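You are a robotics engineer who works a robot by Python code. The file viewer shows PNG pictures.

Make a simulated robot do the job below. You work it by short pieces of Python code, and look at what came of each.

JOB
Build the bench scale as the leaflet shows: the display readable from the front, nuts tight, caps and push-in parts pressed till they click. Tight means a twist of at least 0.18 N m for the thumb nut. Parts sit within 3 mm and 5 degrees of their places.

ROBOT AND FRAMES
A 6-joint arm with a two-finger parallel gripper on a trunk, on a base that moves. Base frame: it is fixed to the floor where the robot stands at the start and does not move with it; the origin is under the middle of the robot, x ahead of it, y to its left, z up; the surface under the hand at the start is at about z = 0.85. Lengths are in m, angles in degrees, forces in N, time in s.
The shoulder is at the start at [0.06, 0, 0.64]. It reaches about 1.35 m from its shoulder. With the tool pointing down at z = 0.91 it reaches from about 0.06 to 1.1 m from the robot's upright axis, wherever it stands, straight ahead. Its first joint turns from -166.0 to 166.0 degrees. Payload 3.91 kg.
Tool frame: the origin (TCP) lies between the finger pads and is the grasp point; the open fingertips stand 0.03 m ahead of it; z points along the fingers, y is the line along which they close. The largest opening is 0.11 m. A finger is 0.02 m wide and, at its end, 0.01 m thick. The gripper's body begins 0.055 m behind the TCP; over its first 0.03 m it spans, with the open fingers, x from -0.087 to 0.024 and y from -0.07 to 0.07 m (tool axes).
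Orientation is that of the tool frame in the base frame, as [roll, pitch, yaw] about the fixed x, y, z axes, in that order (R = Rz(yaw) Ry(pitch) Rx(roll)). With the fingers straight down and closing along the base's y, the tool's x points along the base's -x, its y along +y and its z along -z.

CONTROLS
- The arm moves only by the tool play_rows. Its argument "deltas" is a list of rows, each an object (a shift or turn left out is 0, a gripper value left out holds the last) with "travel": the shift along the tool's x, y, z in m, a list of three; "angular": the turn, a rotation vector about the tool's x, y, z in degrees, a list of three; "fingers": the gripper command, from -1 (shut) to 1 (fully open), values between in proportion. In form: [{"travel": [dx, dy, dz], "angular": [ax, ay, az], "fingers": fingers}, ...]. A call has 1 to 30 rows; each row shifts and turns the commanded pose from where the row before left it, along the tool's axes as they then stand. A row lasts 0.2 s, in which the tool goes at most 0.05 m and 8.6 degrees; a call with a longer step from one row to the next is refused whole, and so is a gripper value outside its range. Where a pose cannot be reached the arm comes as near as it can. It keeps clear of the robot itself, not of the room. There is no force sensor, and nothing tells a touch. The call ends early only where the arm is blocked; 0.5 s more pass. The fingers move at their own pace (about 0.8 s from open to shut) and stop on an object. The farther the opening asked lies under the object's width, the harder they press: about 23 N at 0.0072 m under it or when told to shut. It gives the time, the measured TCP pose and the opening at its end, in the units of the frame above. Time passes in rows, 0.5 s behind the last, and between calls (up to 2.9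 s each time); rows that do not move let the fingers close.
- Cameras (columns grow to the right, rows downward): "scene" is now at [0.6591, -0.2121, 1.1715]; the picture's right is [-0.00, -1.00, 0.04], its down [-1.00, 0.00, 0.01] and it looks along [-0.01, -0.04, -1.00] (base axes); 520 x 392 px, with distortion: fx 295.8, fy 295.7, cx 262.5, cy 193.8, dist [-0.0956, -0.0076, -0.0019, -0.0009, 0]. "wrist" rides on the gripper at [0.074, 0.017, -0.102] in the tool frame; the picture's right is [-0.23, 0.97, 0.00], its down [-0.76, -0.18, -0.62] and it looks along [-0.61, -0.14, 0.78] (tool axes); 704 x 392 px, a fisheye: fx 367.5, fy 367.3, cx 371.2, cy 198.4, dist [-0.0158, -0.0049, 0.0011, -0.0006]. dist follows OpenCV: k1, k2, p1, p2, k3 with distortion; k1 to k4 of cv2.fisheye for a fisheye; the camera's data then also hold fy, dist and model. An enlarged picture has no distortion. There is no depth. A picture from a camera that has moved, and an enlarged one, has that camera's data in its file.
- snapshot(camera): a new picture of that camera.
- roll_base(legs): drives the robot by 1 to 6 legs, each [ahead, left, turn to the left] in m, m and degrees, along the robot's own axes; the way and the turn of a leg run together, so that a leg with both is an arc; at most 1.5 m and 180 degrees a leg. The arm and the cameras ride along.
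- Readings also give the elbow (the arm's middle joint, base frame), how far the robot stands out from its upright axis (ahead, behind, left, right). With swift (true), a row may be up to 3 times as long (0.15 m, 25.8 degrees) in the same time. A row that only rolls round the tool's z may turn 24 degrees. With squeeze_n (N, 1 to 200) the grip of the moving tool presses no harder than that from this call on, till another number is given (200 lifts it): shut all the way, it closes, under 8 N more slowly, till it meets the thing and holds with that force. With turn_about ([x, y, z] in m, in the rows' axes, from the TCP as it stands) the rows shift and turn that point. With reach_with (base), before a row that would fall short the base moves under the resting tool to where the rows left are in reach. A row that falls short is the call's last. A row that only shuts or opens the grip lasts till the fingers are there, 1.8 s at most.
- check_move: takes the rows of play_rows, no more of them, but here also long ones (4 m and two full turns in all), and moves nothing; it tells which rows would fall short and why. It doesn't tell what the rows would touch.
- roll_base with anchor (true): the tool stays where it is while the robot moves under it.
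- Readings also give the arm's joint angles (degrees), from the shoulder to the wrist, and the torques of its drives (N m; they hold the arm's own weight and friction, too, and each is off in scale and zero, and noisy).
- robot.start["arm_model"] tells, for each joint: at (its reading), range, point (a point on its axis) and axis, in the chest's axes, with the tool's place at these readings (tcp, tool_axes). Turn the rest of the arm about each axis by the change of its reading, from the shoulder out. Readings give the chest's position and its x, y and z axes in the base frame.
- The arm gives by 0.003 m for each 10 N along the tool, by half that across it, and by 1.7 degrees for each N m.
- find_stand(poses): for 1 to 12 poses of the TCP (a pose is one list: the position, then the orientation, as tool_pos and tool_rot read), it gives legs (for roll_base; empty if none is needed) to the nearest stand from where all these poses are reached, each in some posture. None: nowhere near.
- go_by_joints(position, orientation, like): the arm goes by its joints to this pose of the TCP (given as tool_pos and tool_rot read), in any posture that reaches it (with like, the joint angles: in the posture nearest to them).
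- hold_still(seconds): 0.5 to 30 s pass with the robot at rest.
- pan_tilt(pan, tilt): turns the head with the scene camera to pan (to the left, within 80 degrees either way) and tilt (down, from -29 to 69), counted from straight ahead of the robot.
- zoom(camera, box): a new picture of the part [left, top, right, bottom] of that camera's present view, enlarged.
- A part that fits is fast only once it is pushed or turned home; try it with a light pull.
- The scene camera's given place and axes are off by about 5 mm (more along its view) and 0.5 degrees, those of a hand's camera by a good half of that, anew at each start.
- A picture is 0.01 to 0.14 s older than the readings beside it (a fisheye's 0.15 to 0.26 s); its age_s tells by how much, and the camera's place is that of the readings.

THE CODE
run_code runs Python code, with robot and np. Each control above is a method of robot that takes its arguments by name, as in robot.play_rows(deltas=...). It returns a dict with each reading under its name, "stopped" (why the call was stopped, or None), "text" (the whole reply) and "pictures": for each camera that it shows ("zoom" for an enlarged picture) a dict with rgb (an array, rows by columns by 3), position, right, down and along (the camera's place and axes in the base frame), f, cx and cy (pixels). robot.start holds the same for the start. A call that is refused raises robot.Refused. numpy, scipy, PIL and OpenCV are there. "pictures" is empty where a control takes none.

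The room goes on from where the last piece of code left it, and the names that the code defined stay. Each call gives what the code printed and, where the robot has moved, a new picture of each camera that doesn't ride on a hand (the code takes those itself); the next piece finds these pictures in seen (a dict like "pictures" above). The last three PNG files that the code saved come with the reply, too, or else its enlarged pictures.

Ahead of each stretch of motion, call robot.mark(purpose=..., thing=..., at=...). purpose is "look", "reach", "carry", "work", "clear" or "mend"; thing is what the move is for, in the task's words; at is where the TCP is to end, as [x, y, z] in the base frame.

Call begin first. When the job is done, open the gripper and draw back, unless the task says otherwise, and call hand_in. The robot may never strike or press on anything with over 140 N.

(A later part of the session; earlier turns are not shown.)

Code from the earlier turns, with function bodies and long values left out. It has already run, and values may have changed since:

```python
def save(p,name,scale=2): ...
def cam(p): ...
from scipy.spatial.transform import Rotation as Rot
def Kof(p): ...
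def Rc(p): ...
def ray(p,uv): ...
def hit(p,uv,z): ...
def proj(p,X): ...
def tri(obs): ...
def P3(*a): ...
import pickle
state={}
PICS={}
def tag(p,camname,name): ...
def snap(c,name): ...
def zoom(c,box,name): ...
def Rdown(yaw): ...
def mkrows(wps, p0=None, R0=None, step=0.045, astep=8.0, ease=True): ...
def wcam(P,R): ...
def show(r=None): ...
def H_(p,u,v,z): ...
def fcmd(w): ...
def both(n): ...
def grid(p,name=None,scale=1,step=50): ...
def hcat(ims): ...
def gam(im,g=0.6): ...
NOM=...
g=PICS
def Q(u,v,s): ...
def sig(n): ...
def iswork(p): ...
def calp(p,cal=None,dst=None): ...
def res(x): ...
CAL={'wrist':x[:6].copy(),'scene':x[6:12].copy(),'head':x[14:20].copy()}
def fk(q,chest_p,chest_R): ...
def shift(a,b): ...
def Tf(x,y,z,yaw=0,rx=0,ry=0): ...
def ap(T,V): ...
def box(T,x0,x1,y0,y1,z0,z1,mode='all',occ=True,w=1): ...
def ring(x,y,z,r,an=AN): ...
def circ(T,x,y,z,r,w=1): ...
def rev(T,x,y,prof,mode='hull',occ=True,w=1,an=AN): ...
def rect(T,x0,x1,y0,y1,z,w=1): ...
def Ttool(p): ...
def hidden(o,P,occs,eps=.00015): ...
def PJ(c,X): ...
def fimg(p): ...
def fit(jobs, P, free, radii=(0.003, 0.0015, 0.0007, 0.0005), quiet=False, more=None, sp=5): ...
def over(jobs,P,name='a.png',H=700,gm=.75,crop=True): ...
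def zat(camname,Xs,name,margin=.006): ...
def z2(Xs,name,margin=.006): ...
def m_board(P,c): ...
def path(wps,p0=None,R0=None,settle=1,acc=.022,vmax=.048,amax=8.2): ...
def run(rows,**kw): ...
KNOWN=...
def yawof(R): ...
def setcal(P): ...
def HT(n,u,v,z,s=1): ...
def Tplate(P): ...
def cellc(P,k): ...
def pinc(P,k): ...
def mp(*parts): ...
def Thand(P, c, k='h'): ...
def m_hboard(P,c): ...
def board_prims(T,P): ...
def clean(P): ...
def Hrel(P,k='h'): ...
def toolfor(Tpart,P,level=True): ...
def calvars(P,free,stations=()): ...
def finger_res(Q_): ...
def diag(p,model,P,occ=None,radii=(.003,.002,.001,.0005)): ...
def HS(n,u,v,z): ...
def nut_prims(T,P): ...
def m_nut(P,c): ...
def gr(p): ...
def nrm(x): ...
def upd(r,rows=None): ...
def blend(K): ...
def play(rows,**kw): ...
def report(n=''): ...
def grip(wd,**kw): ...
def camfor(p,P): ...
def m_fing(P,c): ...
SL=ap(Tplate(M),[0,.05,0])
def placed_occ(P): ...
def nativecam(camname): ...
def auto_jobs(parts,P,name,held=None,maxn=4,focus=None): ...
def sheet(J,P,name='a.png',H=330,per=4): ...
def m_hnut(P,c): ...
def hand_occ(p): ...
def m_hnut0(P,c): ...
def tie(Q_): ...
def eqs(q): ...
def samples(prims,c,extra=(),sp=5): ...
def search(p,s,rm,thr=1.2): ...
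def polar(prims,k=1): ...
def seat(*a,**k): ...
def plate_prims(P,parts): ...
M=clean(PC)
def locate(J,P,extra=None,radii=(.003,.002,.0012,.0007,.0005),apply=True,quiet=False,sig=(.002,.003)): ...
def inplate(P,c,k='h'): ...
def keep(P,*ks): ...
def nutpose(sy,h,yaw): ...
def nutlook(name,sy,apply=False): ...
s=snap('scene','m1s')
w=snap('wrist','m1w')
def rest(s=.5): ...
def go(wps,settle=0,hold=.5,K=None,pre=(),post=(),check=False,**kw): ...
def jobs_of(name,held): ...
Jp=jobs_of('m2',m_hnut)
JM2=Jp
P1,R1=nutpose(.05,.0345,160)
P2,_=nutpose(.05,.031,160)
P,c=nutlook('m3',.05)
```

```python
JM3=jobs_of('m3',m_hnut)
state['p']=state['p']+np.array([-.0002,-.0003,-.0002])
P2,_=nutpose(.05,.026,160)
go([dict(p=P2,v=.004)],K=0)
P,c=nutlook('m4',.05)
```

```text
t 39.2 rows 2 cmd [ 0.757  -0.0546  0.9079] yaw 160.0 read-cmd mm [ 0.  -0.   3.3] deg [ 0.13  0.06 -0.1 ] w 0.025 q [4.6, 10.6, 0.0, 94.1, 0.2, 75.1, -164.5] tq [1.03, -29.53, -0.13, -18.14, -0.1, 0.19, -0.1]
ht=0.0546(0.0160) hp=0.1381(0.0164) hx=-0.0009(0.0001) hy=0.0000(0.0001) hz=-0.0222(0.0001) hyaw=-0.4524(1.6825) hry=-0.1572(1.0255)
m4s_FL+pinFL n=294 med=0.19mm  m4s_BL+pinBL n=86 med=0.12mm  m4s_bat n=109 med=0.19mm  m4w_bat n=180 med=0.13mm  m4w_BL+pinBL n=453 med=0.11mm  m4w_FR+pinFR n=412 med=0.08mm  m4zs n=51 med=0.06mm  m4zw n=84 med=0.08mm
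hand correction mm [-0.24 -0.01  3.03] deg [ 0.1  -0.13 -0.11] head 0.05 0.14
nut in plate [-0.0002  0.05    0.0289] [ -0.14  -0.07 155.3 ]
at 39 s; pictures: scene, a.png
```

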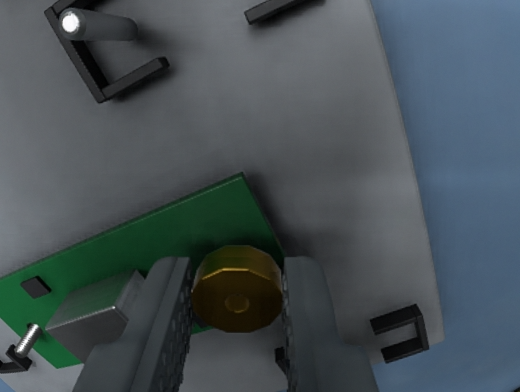

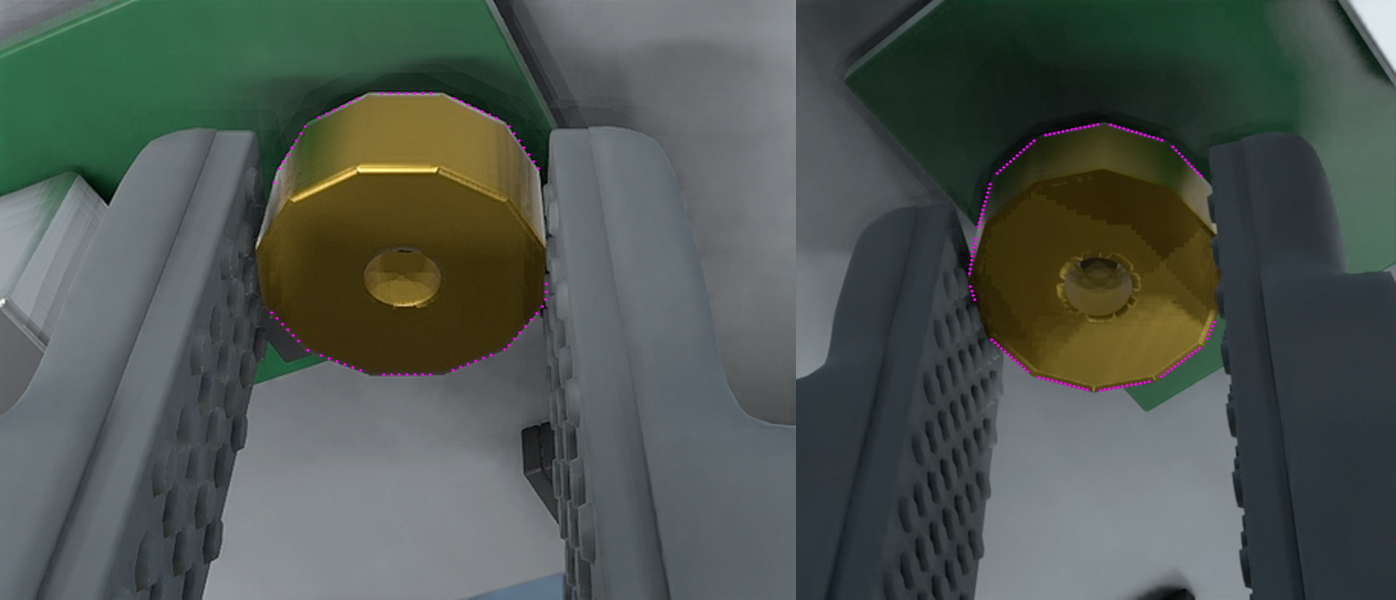

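```python
JM4=jobs_of('m4',m_hnut)
def spin(deg,dz=0.,step=22.,about=None):
    # clockwise from above = about +z of the tool
    about=np.array([-M['hx'],M['hy'],0.]) if about is None else np.array(about,float)
    n=int(np.ceil(abs(deg)/step));rows=[{'angular':[0,0,deg/n]} for _ in range(n)]
    if dz: rows=[{'travel':[0,0,dz]}]+rows
    r=robot.play_rows(deltas=rows,turn_about=about.tolist());upd(r)
    X=state['p']+state['R']@(about+[0,0,dz]);state['R']=state['R']@Rot.from_euler('z',deg,degrees=True).as_matrix();state['p']=X-state['R']@about
    if r.get('stopped'): print('STOPPED',r['stopped'],r['text'])
    return r
robot.mark(purpose='work',thing='thumb nut',at=[SL[0],SL[1],.906])
spin(150);report();rest();report()
P,c=nutlook('m5',.05)
```

```text
t 41.4  cmd [ 0.7587 -0.0547  0.9079] yaw 10.0 read-cmd mm [0.2 0.2 2.5] deg [-0.08 -0.12  0.2 ] w 0.025 q [4.5, 10.8, 0.0, 94.0, -0.1, 74.9, -14.7] tq [-1.6, -28.37, 0.39, -18.53, 0.41, -0.73, -0.08]
t 41.9  cmd [ 0.7587 -0.0547  0.9079] yaw 10.0 read-cmd mm [0.2 0.2 2.5] deg [-0.1  -0.02  0.1 ] w 0.025 q [4.5, 10.8, 0.0, 94.0, -0.1, 75.0, -14.5] tq [-1.57, -27.82, -0.12, -18.54, 0.37, -0.7, -0.01]
ht=-0.0550(0.0145) hp=-0.0034(0.0134) hx=-0.0009(0.0001) hy=0.0000(0.0001) hz=-0.0222(0.0001) hyaw=-0.1793(1.8658) hry=-1.0241(1.0162)
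m5s_BL+pinBL n=371 med=0.07mm  m5s_FL+pinFL n=233 med=0.04mm  m5s_FR+pinFR n=257 med=0.03mm  m5w_FR+pinFR n=266 med=0.11mm  m5w_bat n=241 med=0.03mm  m5w_BL+pinBL n=204 med=0.06mm  m5zs n=48 med=0.09mm  m5zw n=75 med=0.10mm
hand correction mm [0.12 0.11 2.63] deg [-0.08 -0.04  0.1 ] head -0.05 -0.0
nut in plate [0.0002 0.0501 0.0284] [-0.08 -1.05  5.78]
at 42 s; pictures: scene, a.png
```

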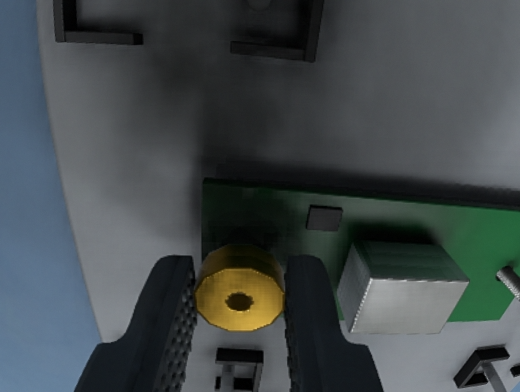

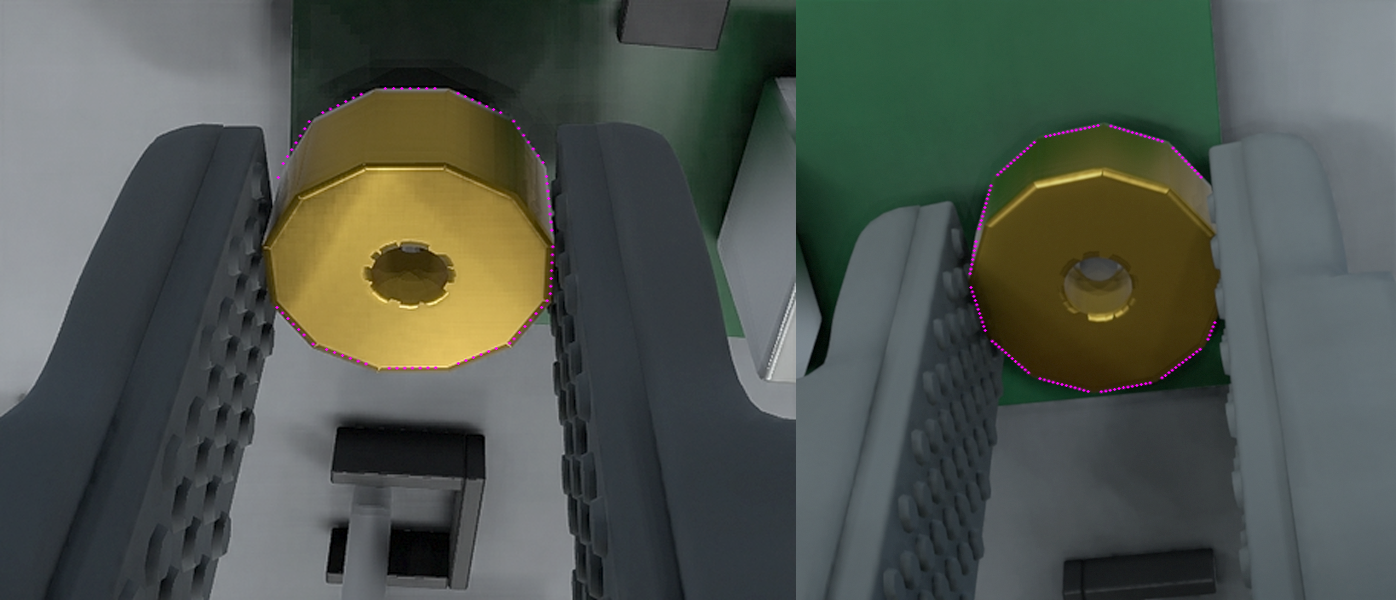

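```python
JM5=jobs_of('m5',m_hnut)
spin(90);report();
if abs(state['tq'][6])<.25:
    spin(88);report()
rest();report()
P,c=nutlook('m6',.05)
```

```text
t 43.5  cmd [ 0.758  -0.0557  0.9079] yaw -80.0 read-cmd mm [-0.1  0.2  2.4] deg [-0.13  0.18  0.3 ] w 0.025 q [4.5, 10.8, 0.0, 94.0, -0.2, 75.1, 75.2] tq [-1.46, -27.97, 0.18, -18.63, 0.32, -0.62, -0.11]
t 44.9  cmd [ 0.7569 -0.055   0.9079] yaw -168.0 read-cmd mm [ 0.4 -0.9  2.9] deg [-0.22  0.06  0.3 ] w 0.025 q [4.5, 10.6, 0.0, 94.2, -0.3, 74.9, 163.2] tq [-0.98, -28.2, -0.29, -18.21, 0.18, -0.24, -0.17]
t 45.4  cmd [ 0.7569 -0.055   0.9079] yaw -168.0 read-cmd mm [ 0.4 -0.9  2.9] deg [-0.22  0.06  0.2 ] w 0.025 q [4.4, 10.6, 0.0, 94.2, -0.3, 74.9, 163.4] tq [-0.53, -28.72, -0.08, -17.84, 0.36, -0.23, -0.01]
ht=0.0778(0.0297) hp=0.2029(0.0269) hx=-0.0009(0.0001) hy=0.0000(0.0001) hz=-0.0224(0.0001) hyaw=-0.1301(1.6187) hry=0.5239(1.0365)
m6s_FL+pinFL n=373 med=0.12mm  m6s_BL+pinBL n=231 med=0.04mm  m6w_bat n=255 med=0.07mm  m6w_FL+pinFL n=173 med=0.09mm  m6zs n=54 med=0.06mm  m6zw n=88 med=0.05mm
hand correction mm [-0.02  0.03  2.25] deg [-0.19 -0.1   0.22] head 0.08 0.2
nut in plate [-0.      0.0499  0.0279] [   0.21    0.58 -172.05]
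at 45 s; pictures: scene, a.png
```

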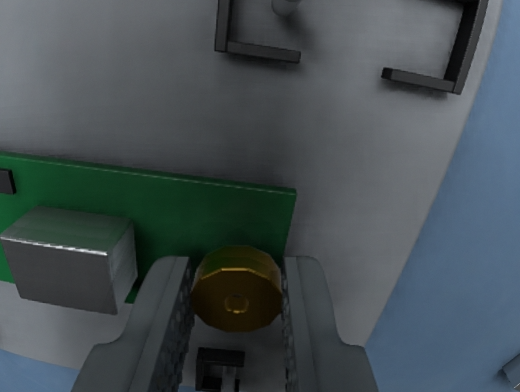

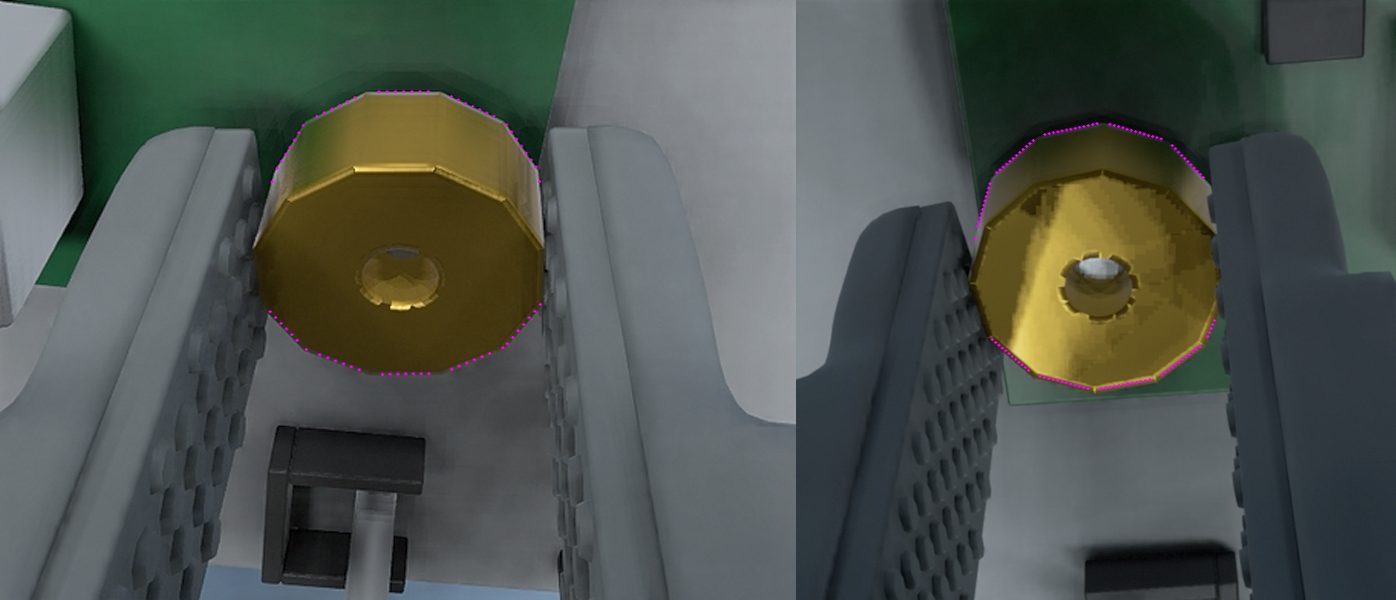

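```python
JM6=jobs_of('m6',m_hnut)
Jc=[];PC2=dict(M);free=dict(fa=.0005,fb=.0005,hx=.002,hz=.002,wh=.0005,ph=.0005,_dummy=1);del free['_dummy']
ts=[]
for n,J in(('m2',JM2),('m4',JM4),('m5',JM5),('m6',JM6)):
    Jh=[(g[n+'zs'],m_hnut),(g[n+'zw'],m_hnut)];P_,c_=locate(J+Jh,M,apply=False,quiet=True);t=J[0][0]['t'];ts.append(t);Jc+=J+Jh
    for i in range(6): PC2['st%s_%d'%(t,i)]=P_['st%s_%d'%(t,i)]
    for i,k in enumerate(('ht','hp')): PC2['hd%s_%d'%(t,i)]=P_[k];PC2['_hd%s_%d'%(t,i)]=0;free['hd%s_%d'%(t,i)]=.15
calvars(PC2,free,ts)
for t in ts: free['st%s_2'%t]=.004;free['st%s_0'%t]=free['st%s_1'%t]=.0015
for k in range(6): PC2['_cw%d'%k]=CAL['wrist'][k];PC2['_cs%d'%k]=CAL['scene'][k]
def tie2(Q_):
    o=[finger_res(dict(Q_,ht=0,hp=0))]
    for n in('m4','m5','m6'): o.append((inplate(Q_,camfor(g[n+'zs'],Q_))[0][:2]-[0,.05])/.00015)
    return np.concatenate(o)
PC2=fit(Jc,PC2,free,more=tie2,radii=(.001,.0007,.0005),sp=8)
print({k:round(float(v)*1e3,2) for k,v in PC2.items() if k.startswith('st') and k in free})
for n in('m2','m4','m5','m6'): print(n,inplate(PC2,camfor(g[n+'zs'],PC2)))
print(CAL)
```

```text
hand correction mm [-0.79 -0.58  0.69] deg [ 0.1  -0.21 -0.12] head 0.08 0.14
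hand correction mm [-0.24 -0.01  3.02] deg [ 0.1  -0.12 -0.11] head 0.05 0.14
hand correction mm [0.13 0.1  2.62] deg [-0.08 -0.04  0.1 ] head -0.06 -0.01
hand correction mm [-0.06 -0.01  2.2 ] deg [-0.2  -0.05  0.23] head 0.04 0.21
fa=0.0097(0.0001) fb=0.0010(0.0001) hx=-0.0010(0.0001) hz=-0.0221(0.0002) wh=0.0065(0.0000) ph=0.0277(0.0001) hd36.8_0=0.0417(0.0704) hd36.8_1=0.1338(0.0347) hd39.2_0=0.0282(0.0703) hd39.2_1=0.1299(0.0344) hd41.9_0=-0.1022(0.0711) hd41.9_1=-0.0399(0.0354) hd45.4_0=-0.0006(0.0716) hd45.4_1=0.2028(0.0375) cw0=0.0040(0.0002) cs0=0.0058(0.0001) cw1=-0.0004(0.0002) cs1=0.0027(0.0002) cw2=0.0016(0.0002) cs2=0.0010(0.0002) cw3=-0.0077(0.0012) cs3=0.0047(0.0016) cw4=-0.0016(0.0010) cs4=0.0092(0.0011) cw5=-0.0068(0.0010) cs5=0.0033(0.0009)
m2s_FL+pinFL n=286 med=0.08mm  m2s_BL+pinBL n=88 med=0.03mm  m2s_bat n=114 med=0.05mm  m2w_BL+pinBL n=425 med=0.07mm  m2w_FR+pinFR n=413 med=0.06mm  m2w_ring n=202 med=0.10mm  m2zs n=50 med=0.06mm  m2zw n=85 med=0.08mm  m4s_FL+pinFL n=284 med=0.07mm  m4s_BL+pinBL n=82 med=0.04mm  m4s_bat n=110 med=0.03mm  m4w_bat n=169 med=0.04mm  m4w_BL+pinBL n=427 med=0.07mm  m4w_FR+pinFR n=391 med=0.05mm  m4zs n=52 med=0.07mm  m4zw n=81 med=0.08mm  m5s_BL+pinBL n=348 med=0.08mm  m5s_FL+pinFL n=213 med=0.07mm  m5s_FR+pinFR n=243 med=0.03mm  m5w_FR+pinFR n=266 med=0.15mm  m5w_bat n=230 med=0.04mm  m5w_BL+pinBL n=194 med=0.05mm  m5zs n=52 med=0.18mm  m5zw n=81 med=0.15mm  m6s_FL+pinFL n=352 med=0.07mm  m6s_BL+pinBL n=215 med=0.03mm  m6w_bat n=236 med=0.04mm  m6w_FL+pinFL n=168 med=0.08mm  m6zs n=52 med=0.07mm  m6zw n=81 med=0.07mm
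{'st36.8_0': -0.66, 'st36.8_1': -0.54, 'st36.8_2': 0.62, 'st36.8_3': 2.0, 'st36.8_4': -1.64, 'st36.8_5': -2.49, 'st39.2_0': -0.16, 'st39.2_1': 0.05, 'st39.2_2': 3.02, 'st39.2_3': 1.44, 'st39.2_4': -0.7, 'st39.2_5': -2.48, 'st41.9_0': 0.05, 'st41.9_1': 0.05, 'st41.9_2': 2.41, 'st41.9_3': -1.59, 'st41.9_4': -1.19, 'st41.9_5': 1.93, 'st45.4_0': -0.03, 'st45.4_1': 0.05, 'st45.4_2': 1.97, 'st45.4_3': -5.01, 'st45.4_4': -0.57, 'st45.4_5': 3.27}
m2 (array([-0.0006,  0.0495,  0.036 ]), array([ -0.14,   0.05, 155.71]))
m4 (array([-0.0001,  0.0501,  0.0289]), array([ -0.09,   0.01, 155.71]))
m5 (array([-0.    ,  0.05  ,  0.0283]), array([-0.1 , -0.05,  5.97]))
m6 (array([0.0001, 0.05  , 0.0279]), array([   0.29,   -0.03, -171.96]))
{'wrist': array([ 0.0039, -0.0001,  0.0018, -0.0058, -0.0016, -0.0062]), 'scene': array([0.0057, 0.0028, 0.0013, 0.0048, 0.0093, 0.0034]), 'head': array([0.0059, 0.0014, 0.0008, 0.    , 0.0074, 0.0025])}
at 45 s; pictures: none, as the robot has not moved
```

```python
setcal(PC2);M.update(wh=.0065,ht=0.,hp=.1,hx=-.0008)
pickle.dump((CAL,NOM,M),open('cal.pkl','wb'))
def t7(): return state['tq'][6]
def rewind():
    grip(.033);spin(-330,step=23.6);grip(-1,squeeze_n=14)
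def stroke(total=330,n=3,lim=.3):
    for i in range(n):
        spin(total/n,dz=0.);report()
        if abs(t7()+.08)>lim-.08 or abs(state['w']-.025)>.0006: return True
    return False
rewind();stroke()
rest();report()
P,c=nutlook('m7',.05)
```

```text
t 46.0 grip cmd [ 0.7569 -0.055   0.9079] yaw -168.0 read-cmd mm [ 1.4  0.6 -0. ] deg [-0.24  0.15  0.2 ] w 0.0331 q [4.4, 10.7, 0.0, 94.4, -0.3, 74.8, 163.4] tq [0.87, -32.98, -0.66, -20.16, -0.01, 0.03, -0.07]
t 50.7 grip cmd [ 0.7569 -0.0546  0.9079] yaw 162.0 read-cmd mm [-0.5  0.5  0.1] deg [-0.31 -0.32  0.2 ] w 0.0244 q [4.4, 10.5, 0.0, 94.5, -0.2, 74.5, -166.6] tq [0.42, -31.53, -0.26, -19.88, 0.11, 0.12, -0.07]
t 52.5  cmd [ 0.7582 -0.0542  0.9079] yaw 52.0 read-cmd mm [ 0.9 -0.1 -0.1] deg [-0.24  0.18  0.  ] w 0.0239 q [4.4, 10.8, 0.0, 94.2, -0.2, 74.8, -56.2] tq [0.44, -31.43, -0.3, -20.48, -0.12, -0.95, 0.0]
t 53.0  cmd [ 0.7582 -0.0542  0.9079] yaw 52.0 read-cmd mm [ 0.8  0.  -0.1] deg [-0.3   0.11  0.  ] w 0.0239 q [4.4, 10.8, 0.0, 94.3, -0.2, 74.7, -56.2] tq [-0.16, -32.06, -0.04, -19.99, 0.24, -0.43, -0.03]
ht=-0.0176(0.0128) hp=0.0010(0.0121) hx=-0.0012(0.0002) hy=0.0000(0.0001) hz=-0.0203(0.0001) hyaw=-0.7134(1.9059) hry=-0.3870(1.0492)
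m7s_BL+pinBL n=299 med=0.08mm  m7s_FL+pinFL n=148 med=0.06mm  m7s_bat n=111 med=0.13mm  m7w_bat n=188 med=0.03mm  m7w_FL+pinFL n=444 med=0.06mm  m7w_BR+pinBR n=377 med=0.05mm  m7zs n=43 med=0.08mm  m7zw n=71 med=0.08mm
hand correction mm [ 0.4   0.47 -0.2 ] deg [-0.27  0.11 -0.16] head -0.02 0.0
nut in plate [0.     0.0501 0.0276] [-0.08 -0.11 46.98]
at 53 s; pictures: scene, a.png
```

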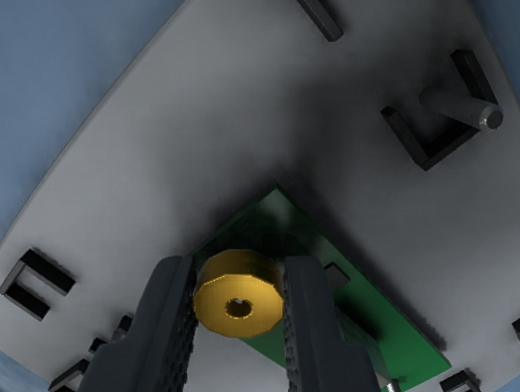

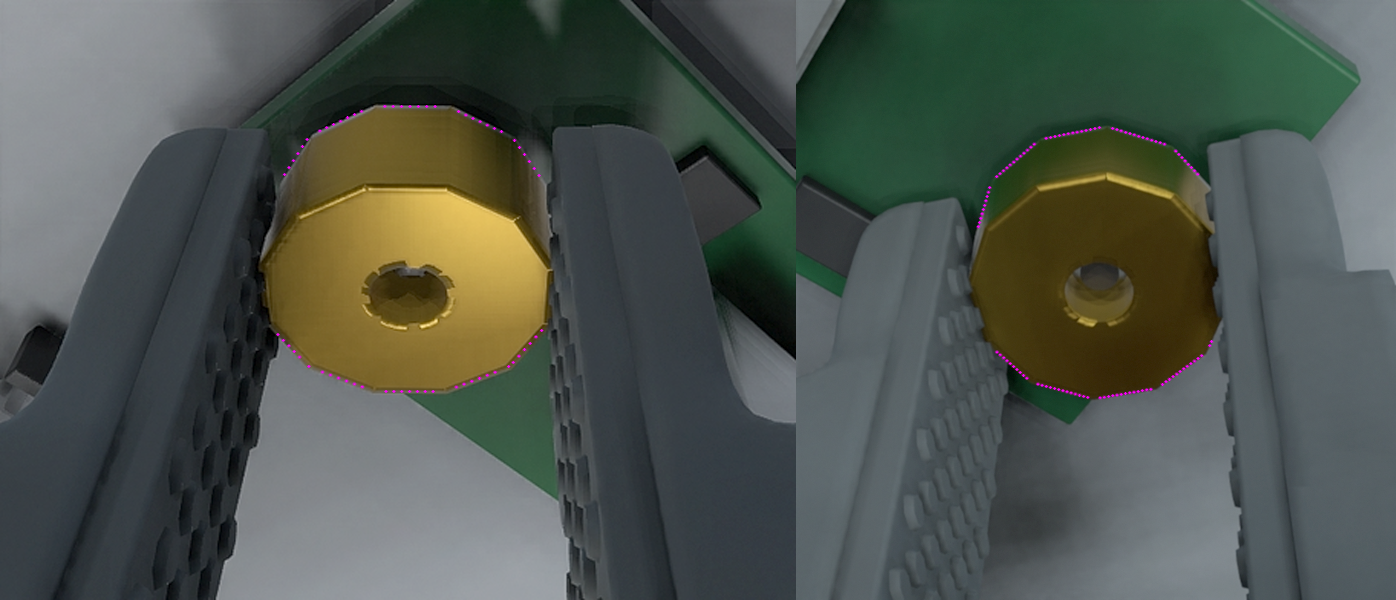

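```python
keep(P,'hz');M['hx']=-.001
def stroke(total=330,n=3,lim=.2):
    for i in range(n):
        spin(total/n,dz=0.);report()
        if abs(t7()+.07)>lim or state['w']>.0254: return True
    return False
print(stroke(220,2))
rest();report()
P,c=nutlook('m8',.05)
```

```text
t 55.0  cmd [ 0.7581 -0.0559  0.9079] yaw -58.0 read-cmd mm [ 0.6 -1.2 -0.1] deg [-0.31 -0.07  0.1 ] w 0.0235 q [4.5, 10.8, 0.0, 94.3, -0.3, 74.7, 53.6] tq [-1.49, -33.26, -0.33, -21.64, 0.39, -0.45, -0.05]
t 56.7  cmd [ 0.7566 -0.0552  0.9079] yaw -168.0 read-cmd mm [ 0.3 -0.3 -0.7] deg [-0.22  0.06  0.  ] w 0.0235 q [4.5, 10.6, 0.0, 94.5, -0.3, 74.6, 163.6] tq [-0.53, -32.69, -0.36, -21.5, 0.51, -0.41, -0.26]
False
t 57.2  cmd [ 0.7566 -0.0552  0.9079] yaw -168.0 read-cmd mm [ 0.3 -0.3 -0.7] deg [-0.2  -0.04 -0.2 ] w 0.0235 q [4.5, 10.6, 0.0, 94.6, -0.2, 74.5, 163.8] tq [-0.89, -33.45, 0.17, -21.33, 0.14, -0.4, -0.01]
ht=-0.0010(0.0299) hp=0.1804(0.0298) hx=-0.0013(0.0002) hy=0.0001(0.0001) hz=-0.0205(0.0001) hyaw=-2.3908(1.9892) hry=0.9201(1.0618)
m8s_FL+pinFL n=376 med=0.08mm  m8s_BL+pinBL n=204 med=0.03mm  m8w_bat n=263 med=0.03mm  m8w_FL+pinFL n=144 med=0.12mm  m8zs n=42 med=0.08mm  m8zw n=68 med=0.09mm
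hand correction mm [-0.09  0.25 -0.79] deg [-0.27 -0.11 -0.3 ] head -0.0 0.18
nut in plate [0.     0.0499 0.0268] [   0.28    0.98 -174.83]
at 57 s; pictures: scene, a.png
```

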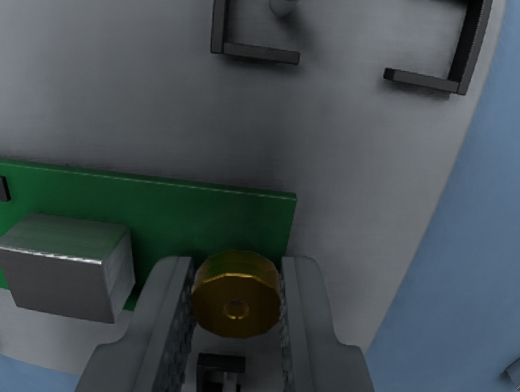

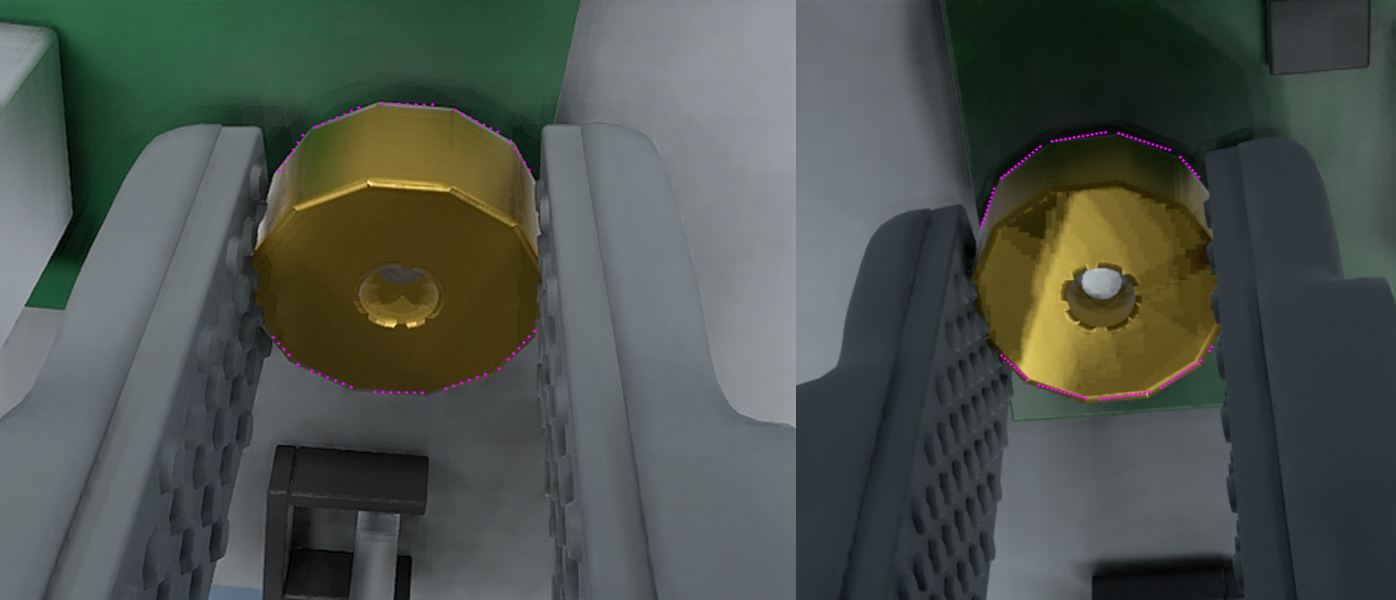

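```python
def rewind(back=330,dz=.001):
    grip(.033);spin(-back,step=23.6,dz=dz);grip(-1,squeeze_n=14)
rewind(326)
print(stroke(330,3))
rest();report()
P,c=nutlook('m9',.05)
```

```text
t 57.7 grip cmd [ 0.7566 -0.0552  0.9079] yaw -168.0 read-cmd mm [0.9 0.9 0.7] deg [-0.22  0.06  0.2 ] w 0.0325 q [4.4, 10.6, 0.0, 94.4, -0.2, 74.7, 163.5] tq [0.92, -33.01, 0.05, -19.93, -0.03, 0.0, -0.07]
t 62.4 grip cmd [ 0.7567 -0.0547  0.9069] yaw 158.0 read-cmd mm [1.1 0.1 0.7] deg [-0.35 -0.07  0.3 ] w 0.0246 q [4.4, 10.6, 0.0, 94.6, -0.3, 74.5, -162.5] tq [-1.31, -32.15, 0.04, -20.41, 0.19, 0.1, -0.1]
t 64.1  cmd [ 0.7583 -0.0543  0.9069] yaw 48.0 read-cmd mm [1.  0.5 0.3] deg [-0.16  0.28 -0.  ] w 0.0237 q [4.4, 10.9, 0.0, 94.2, -0.2, 74.9, -52.3] tq [-0.22, -32.05, -0.11, -21.23, 0.26, -0.64, -0.01]
t 65.8  cmd [ 0.7581 -0.0559  0.9069] yaw -62.0 read-cmd mm [ 0.9 -0.5 -0.6] deg [0.09 0.05 0.2 ] w 0.0237 q [4.6, 10.8, 0.0, 94.3, 0.0, 74.7, 57.2] tq [-1.37, -33.46, 0.04, -22.04, 0.5, -0.66, -0.08]
t 67.5  cmd [ 0.7566 -0.0552  0.9069] yaw -172.0 read-cmd mm [ 0.3 -0.2 -0.2] deg [-0.01  0.1  -0.2 ] w 0.0237 q [4.5, 10.7, 0.0, 94.6, -0.2, 74.7, 167.8] tq [-1.16, -32.83, -0.05, -21.21, 0.31, -0.65, -0.09]
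False
t 68.0  cmd [ 0.7566 -0.0552  0.9069] yaw -172.0 read-cmd mm [ 0.3 -0.2 -0.2] deg [-0.11  0.09 -0.3 ] w 0.0237 q [4.5, 10.6, 0.0, 94.6, -0.2, 74.7, 167.8] tq [-1.04, -33.32, -0.03, -22.09, 0.46, -0.68, 0.14]
ht=0.0151(0.0198) hp=0.1555(0.0222) hx=-0.0016(0.0002) hy=0.0001(0.0001) hz=-0.0205(0.0001) hyaw=2.6496(2.0993) hry=1.1038(1.1303)
m9s_FL+pinFL n=376 med=0.08mm  m9s_BL+pinBL n=193 med=0.03mm  m9w_BL+pinBL n=151 med=0.06mm  m9w_bat n=281 med=0.03mm  m9w_FR+pinFR n=136 med=0.14mm  m9zs n=44 med=0.12mm  m9zw n=71 med=0.13mm
hand correction mm [-0.3   0.3  -0.66] deg [-0.19  0.06 -0.32] head 0.02 0.16
nut in plate [0.0001 0.0501 0.0259] [   0.17    1.01 -173.81]
at 68 s; pictures: scene, a.png
```

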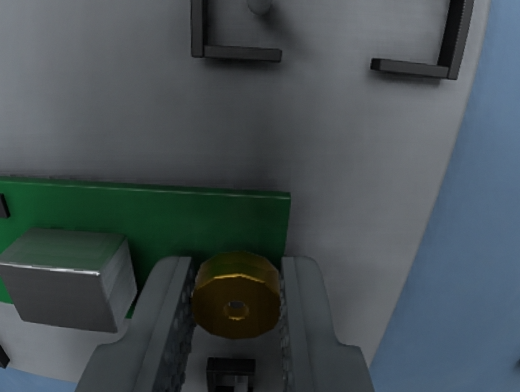

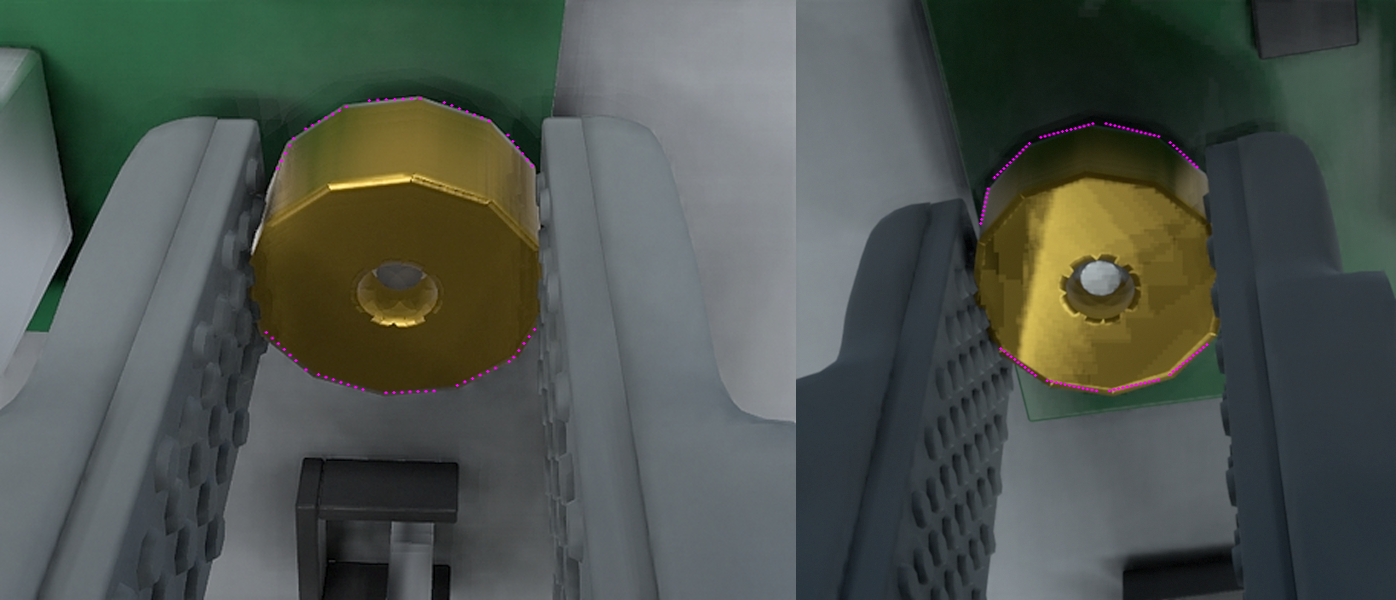

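```python
rewind(334)
print(stroke(332,4))
rest();report()
P,c=nutlook('m10',.05)
```

```text
t 68.9 grip cmd [ 0.7566 -0.0552  0.9069] yaw -172.0 read-cmd mm [1.3 0.2 0.2] deg [-0.1  -0.01 -0.  ] w 0.0328 q [4.5, 10.6, 0.0, 94.5, -0.1, 74.5, 167.6] tq [1.16, -32.07, -0.28, -20.01, -0.12, -0.01, -0.07]
t 73.6 grip cmd [ 0.7566 -0.0547  0.9059] yaw 162.0 read-cmd mm [ 1.2 -0.4 -0.9] deg [-0.06 -0.19  0.4 ] w 0.0255 q [4.5, 10.6, 0.0, 94.7, 0.0, 74.4, -166.8] tq [-1.89, -31.6, 0.03, -20.27, 0.39, 0.17, 0.05]
t 75.1  cmd [ 0.7578 -0.0541  0.9059] yaw 79.0 read-cmd mm [0.3 0.1 0.2] deg [-0.2   0.04  0.2 ] w 0.0255 q [4.3, 10.8, 0.0, 94.5, -0.2, 74.6, -83.5] tq [-1.58, -33.75, 0.38, -21.24, 0.65, -0.56, -0.22]
True
t 75.6  cmd [ 0.7578 -0.0541  0.9059] yaw 79.0 read-cmd mm [0.3 0.1 0.2] deg [-0.2   0.04 -0.  ] w 0.0255 q [4.3, 10.8, 0.0, 94.5, -0.2, 74.6, -83.3] tq [-1.56, -33.18, 0.26, -21.34, 0.73, -0.59, -0.05]
ht=0.0220(0.0165) hp=0.0137(0.0104) hx=-0.0011(0.0001) hy=-0.0000(0.0001) hz=-0.0195(0.0001) hyaw=2.2497(1.5089) hry=0.7082(0.9520)
m10s_BL+pinBL n=311 med=0.07mm  m10s_FL+pinFL n=310 med=0.08mm  m10s_disp n=164 med=0.05mm  m10w_disp n=269 med=0.06mm  m10w_FL+pinFL n=448 med=0.06mm  m10w_BL+pinBL n=393 med=0.02mm  m10zs n=68 med=0.04mm  m10zw n=90 med=0.07mm
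hand correction mm [ 0.31  0.55 -0.52] deg [-0.2   0.08 -0.05] head 0.02 0.01
nut in plate [0.0001 0.0502 0.0261] [ 0.05  0.92 77.06]
at 76 s; pictures: scene, a.png
```

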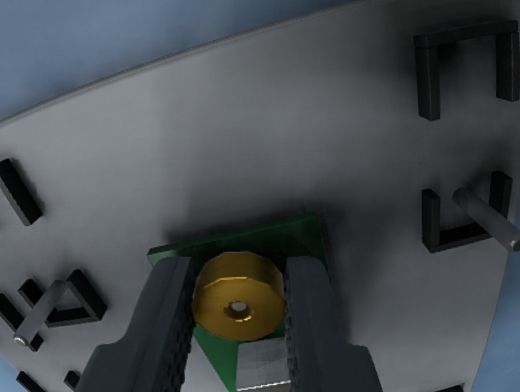

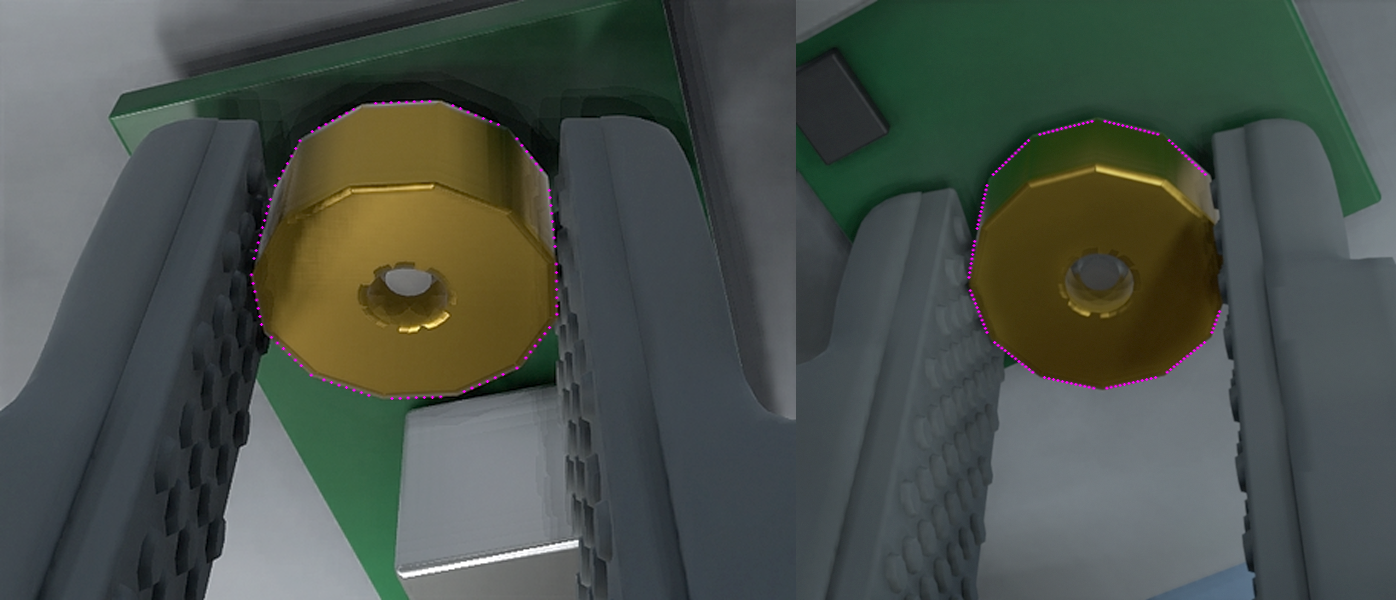

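```python
def stroke(total=330,n=3,lim=.2):
    for i in range(n):
        spin(total/n,dz=0.);report()
        if t7()+.07>lim: return True
    return False
print(stroke(249,3))
rest();report()
P,c=nutlook('m11',.05)
```

```text
t 77.0  cmd [ 0.7586 -0.0551  0.9059] yaw -4.0 read-cmd mm [ 1.9  1.  -0. ] deg [0.01 0.2  0.2 ] w 0.0255 q [4.5, 10.9, 0.0, 94.3, 0.0, 74.7, -0.7] tq [-2.88, -32.38, -0.2, -21.24, 0.66, -0.66, -0.18]
t 78.4  cmd [ 0.7576 -0.056   0.9059] yaw -87.0 read-cmd mm [ 2.  -0.4 -0.4] deg [-0.2   0.09 -0.2 ] w 0.0255 q [4.5, 10.8, 0.0, 94.5, -0.2, 74.6, 82.6] tq [-2.0, -32.43, 0.27, -22.72, 0.53, -0.81, -0.16]
t 79.8  cmd [ 0.7566 -0.0552  0.9059] yaw -170.0 read-cmd mm [ 0.2  0.3 -2. ] deg [-0.23  0.16  0.2 ] w 0.0254 q [4.5, 10.7, 0.0, 94.6, -0.2, 74.6, 165.4] tq [-0.24, -32.62, -0.43, -21.6, -0.03, -0.44, -0.14]
False
t 80.3  cmd [ 0.7566 -0.0552  0.9059] yaw -170.0 read-cmd mm [ 0.1  0.2 -2. ] deg [-0.18 -0.13 -0.  ] w 0.0254 q [4.5, 10.5, 0.0, 94.8, -0.1, 74.2, 165.5] tq [-0.05, -35.6, 0.17, -22.16, 0.36, 0.18, -0.11]
ht=-0.0479(0.0311) hp=0.1642(0.0295) hx=-0.0014(0.0001) hy=0.0001(0.0001) hz=-0.0198(0.0001) hyaw=2.6527(1.6271) hry=0.7378(1.0218)
m11s_FL+pinFL n=379 med=0.10mm  m11s_BL+pinBL n=187 med=0.04mm  m11w_bat n=276 med=0.04mm  m11w_FR+pinFR n=59 med=0.29mm  m11w_FL+pinFL n=135 med=0.17mm  m11zs n=61 med=0.06mm  m11zw n=89 med=0.10mm
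hand correction mm [-0.16  0.23 -1.12] deg [-0.21 -0.04 -0.01] head -0.05 0.16
nut in plate [0.0001 0.0499 0.0252] [   0.21    0.73 -171.5 ]
at 80 s; pictures: scene, a.png
```

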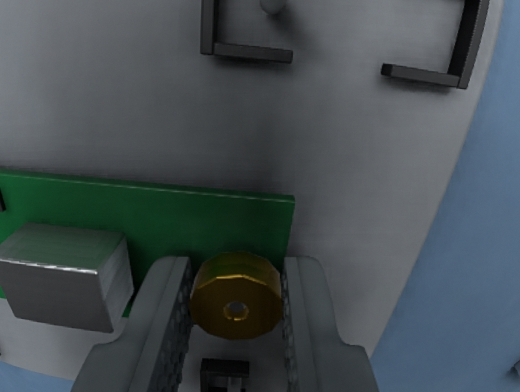

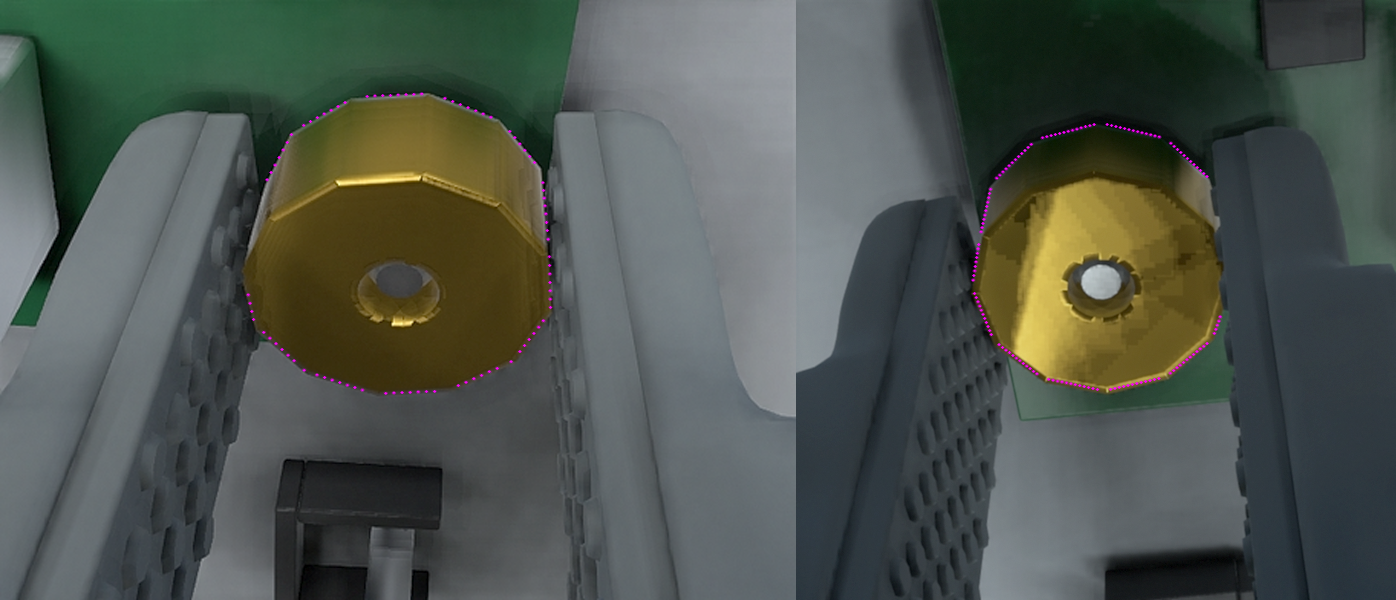

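```python
M['hx']=-.0012
rewind(332,dz=.001)
print(stroke(330,5))
rest();report()
P,c=nutlook('m12',.05)
```

```text
t 81.0 grip cmd [ 0.7566 -0.0552  0.9059] yaw -170.0 read-cmd mm [0.2 0.5 0.3] deg [-0.08 -0.12 -0.  ] w 0.0331 q [4.5, 10.6, 0.0, 94.6, -0.1, 74.4, 165.5] tq [0.23, -32.0, -0.46, -19.99, -0.03, 0.1, -0.09]
t 85.6 grip cmd [ 0.7566 -0.0546  0.9049] yaw 162.0 read-cmd mm [1.6 0.  0.5] deg [0.06 0.19 0.3 ] w 0.0249 q [4.4, 10.8, 0.0, 94.6, -0.1, 74.5, -166.7] tq [-2.05, -31.7, 0.19, -19.92, 0.67, -0.01, -0.03]
t 86.9  cmd [ 0.7577 -0.0538  0.9049] yaw 96.0 read-cmd mm [ 0.   0.9 -0. ] deg [-0.3  -0.03  0.5 ] w 0.0242 q [4.3, 10.7, 0.0, 94.7, -0.3, 74.3, -100.6] tq [-1.05, -31.9, -0.43, -20.29, 0.48, -0.62, -0.15]
t 88.1  cmd [ 0.7588 -0.0544  0.9049] yaw 30.0 read-cmd mm [ 0.6 -0.6 -0.8] deg [-0.14  0.04  0.7 ] w 0.0235 q [4.4, 10.9, 0.0, 94.4, -0.2, 74.5, -35.0] tq [-0.45, -33.79, -0.2, -21.7, 0.14, -0.68, 0.1]
t 89.4  cmd [ 0.7588 -0.0557  0.9049] yaw -36.0 read-cmd mm [ 1.2  0.  -0.7] deg [-0.06 -0.08  0.1 ] w 0.0248 q [4.5, 10.8, 0.0, 94.5, -0.1, 74.4, 31.4] tq [-0.49, -31.92, -0.23, -19.87, 0.31, -0.19, 0.11]
t 90.8  cmd [ 0.7575 -0.0562  0.9049] yaw -102.0 read-cmd mm [0.5 0.3 0.7] deg [-0.04  0.31 -0.  ] w 0.0244 q [4.6, 10.9, 0.0, 94.5, -0.1, 74.7, 97.5] tq [0.42, -32.32, 0.55, -22.55, -0.04, -1.06, -0.12]
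t 92.2  cmd [ 0.7566 -0.0553  0.9049] yaw -168.0 read-cmd mm [ 1.8  0.3 -0.1] deg [ 0.04 -0.2   0.5 ] w 0.0251 q [4.5, 10.7, 0.0, 94.7, -0.1, 74.2, 163.0] tq [0.45, -33.09, 0.23, -19.03, 0.3, 0.47, 0.04]
False
t 92.7  cmd [ 0.7566 -0.0553  0.9049] yaw -168.0 read-cmd mm [ 1.8  0.3 -0.1] deg [ 0.04 -0.2   0.4 ] w 0.0251 q [4.5, 10.7, 0.0, 94.7, -0.1, 74.2, 163.1] tq [-0.06, -32.59, -0.22, -18.89, 0.25, 0.61, 0.1]
ht=-0.4267(0.0411) hp=0.1198(0.0311) hx=-0.0009(0.0002) hy=0.0003(0.0001) hz=-0.0189(0.0002) hyaw=1.7898(1.8625) hry=0.1711(1.0675)
m12s_FL+pinFL n=373 med=0.21mm  m12s_BL+pinBL n=197 med=0.09mm  m12w_bat n=270 med=0.13mm  m12w_FL+pinFL n=143 med=0.26mm  m12zs n=57 med=0.09mm  m12zw n=87 med=0.19mm
hand correction mm [-1.12  0.42 -0.7 ] deg [-0.24 -0.03  0.37] head -0.43 0.12
nut in plate [-0.0013  0.0499  0.0254] [   0.24    0.14 -169.98]
at 93 s; pictures: scene, a.png
```

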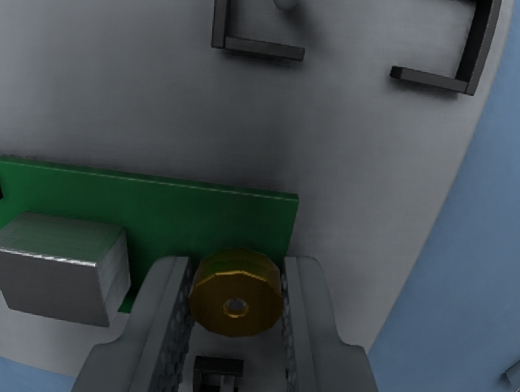

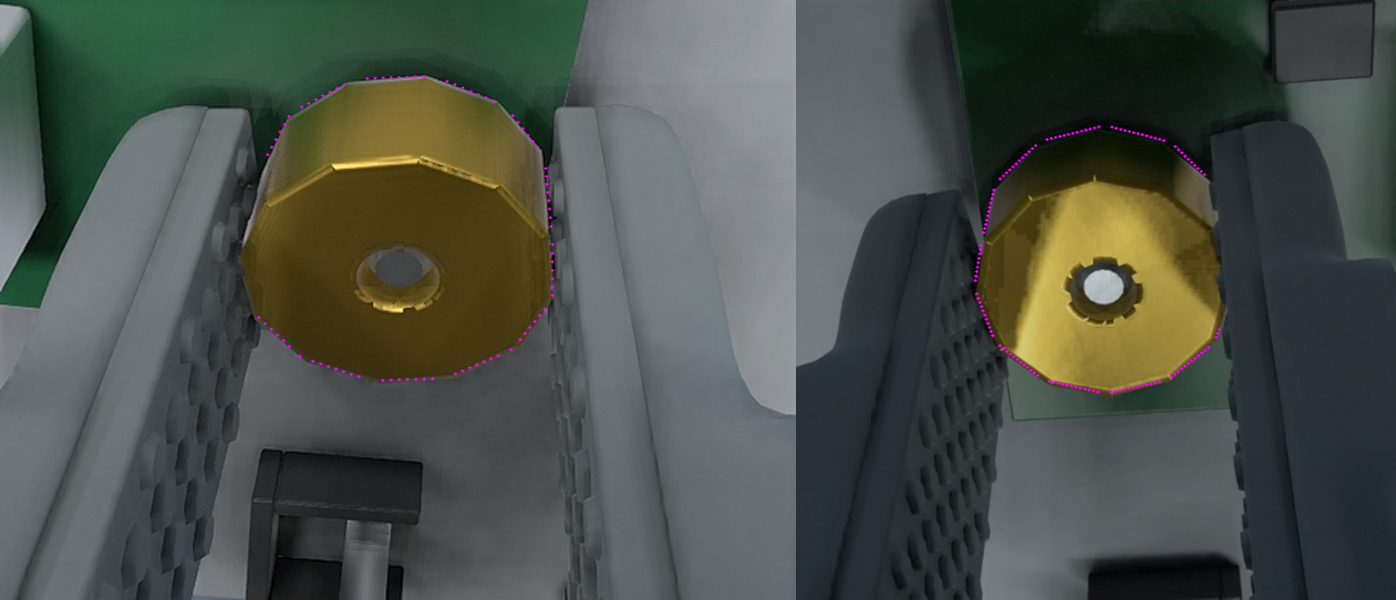

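```python
J=jobs_of('m12',m_hnut)
w,s=both('m12n')
Jf=[(zoom('scene',[130,230,350,330],'m12f'),m_fing)]
for nm,JJ in(('scene',J[:2]),('wrist',J[2:])):
    P_,c_=locate(JJ,M,apply=False,radii=(.004,.003,.002,.001,.0005))
P_,c_=locate(J+Jf,dict(M,fdw=0.),dict(fdw=.001),apply=False,radii=(.004,.003,.002,.001,.0005))
sheet(J+Jf,P_,'a.png',per=3);save(w,'w.png',2)
ts=[]
for i in range(1): rest();ts.append(t7())
print(ts)
```

```text
ht=-0.1253(0.1173) hp=0.0961(0.1223)
m12s_FL+pinFL n=368 med=0.06mm  m12s_BL+pinBL n=197 med=0.03mm
hand correction mm [ 0.57  0.63 -0.62] deg [-0.05 -0.15  0.41] head -0.13 0.1
ht=-0.0176(0.1500) hp=0.0010(0.1500)
m12w_bat n=269 med=0.15mm  m12w_FL+pinFL n=143 med=0.15mm
hand correction mm [0.84 0.2  1.55] deg [0.47 0.06 0.59] head -0.02 0.0
ht=-0.2048(0.0495) hp=0.1293(0.0412) fdw=0.0000(0.0010)
m12s_FL+pinFL n=373 med=0.18mm  m12s_BL+pinBL n=198 med=0.06mm  m12w_bat n=266 med=0.12mm  m12w_FL+pinFL n=142 med=0.22mm
hand correction mm [-0.16  0.38 -0.41] deg [-0.13 -0.1   0.46] head -0.2 0.13
[-0.08]
at 93 s; pictures: scene, a.png, w.png
```

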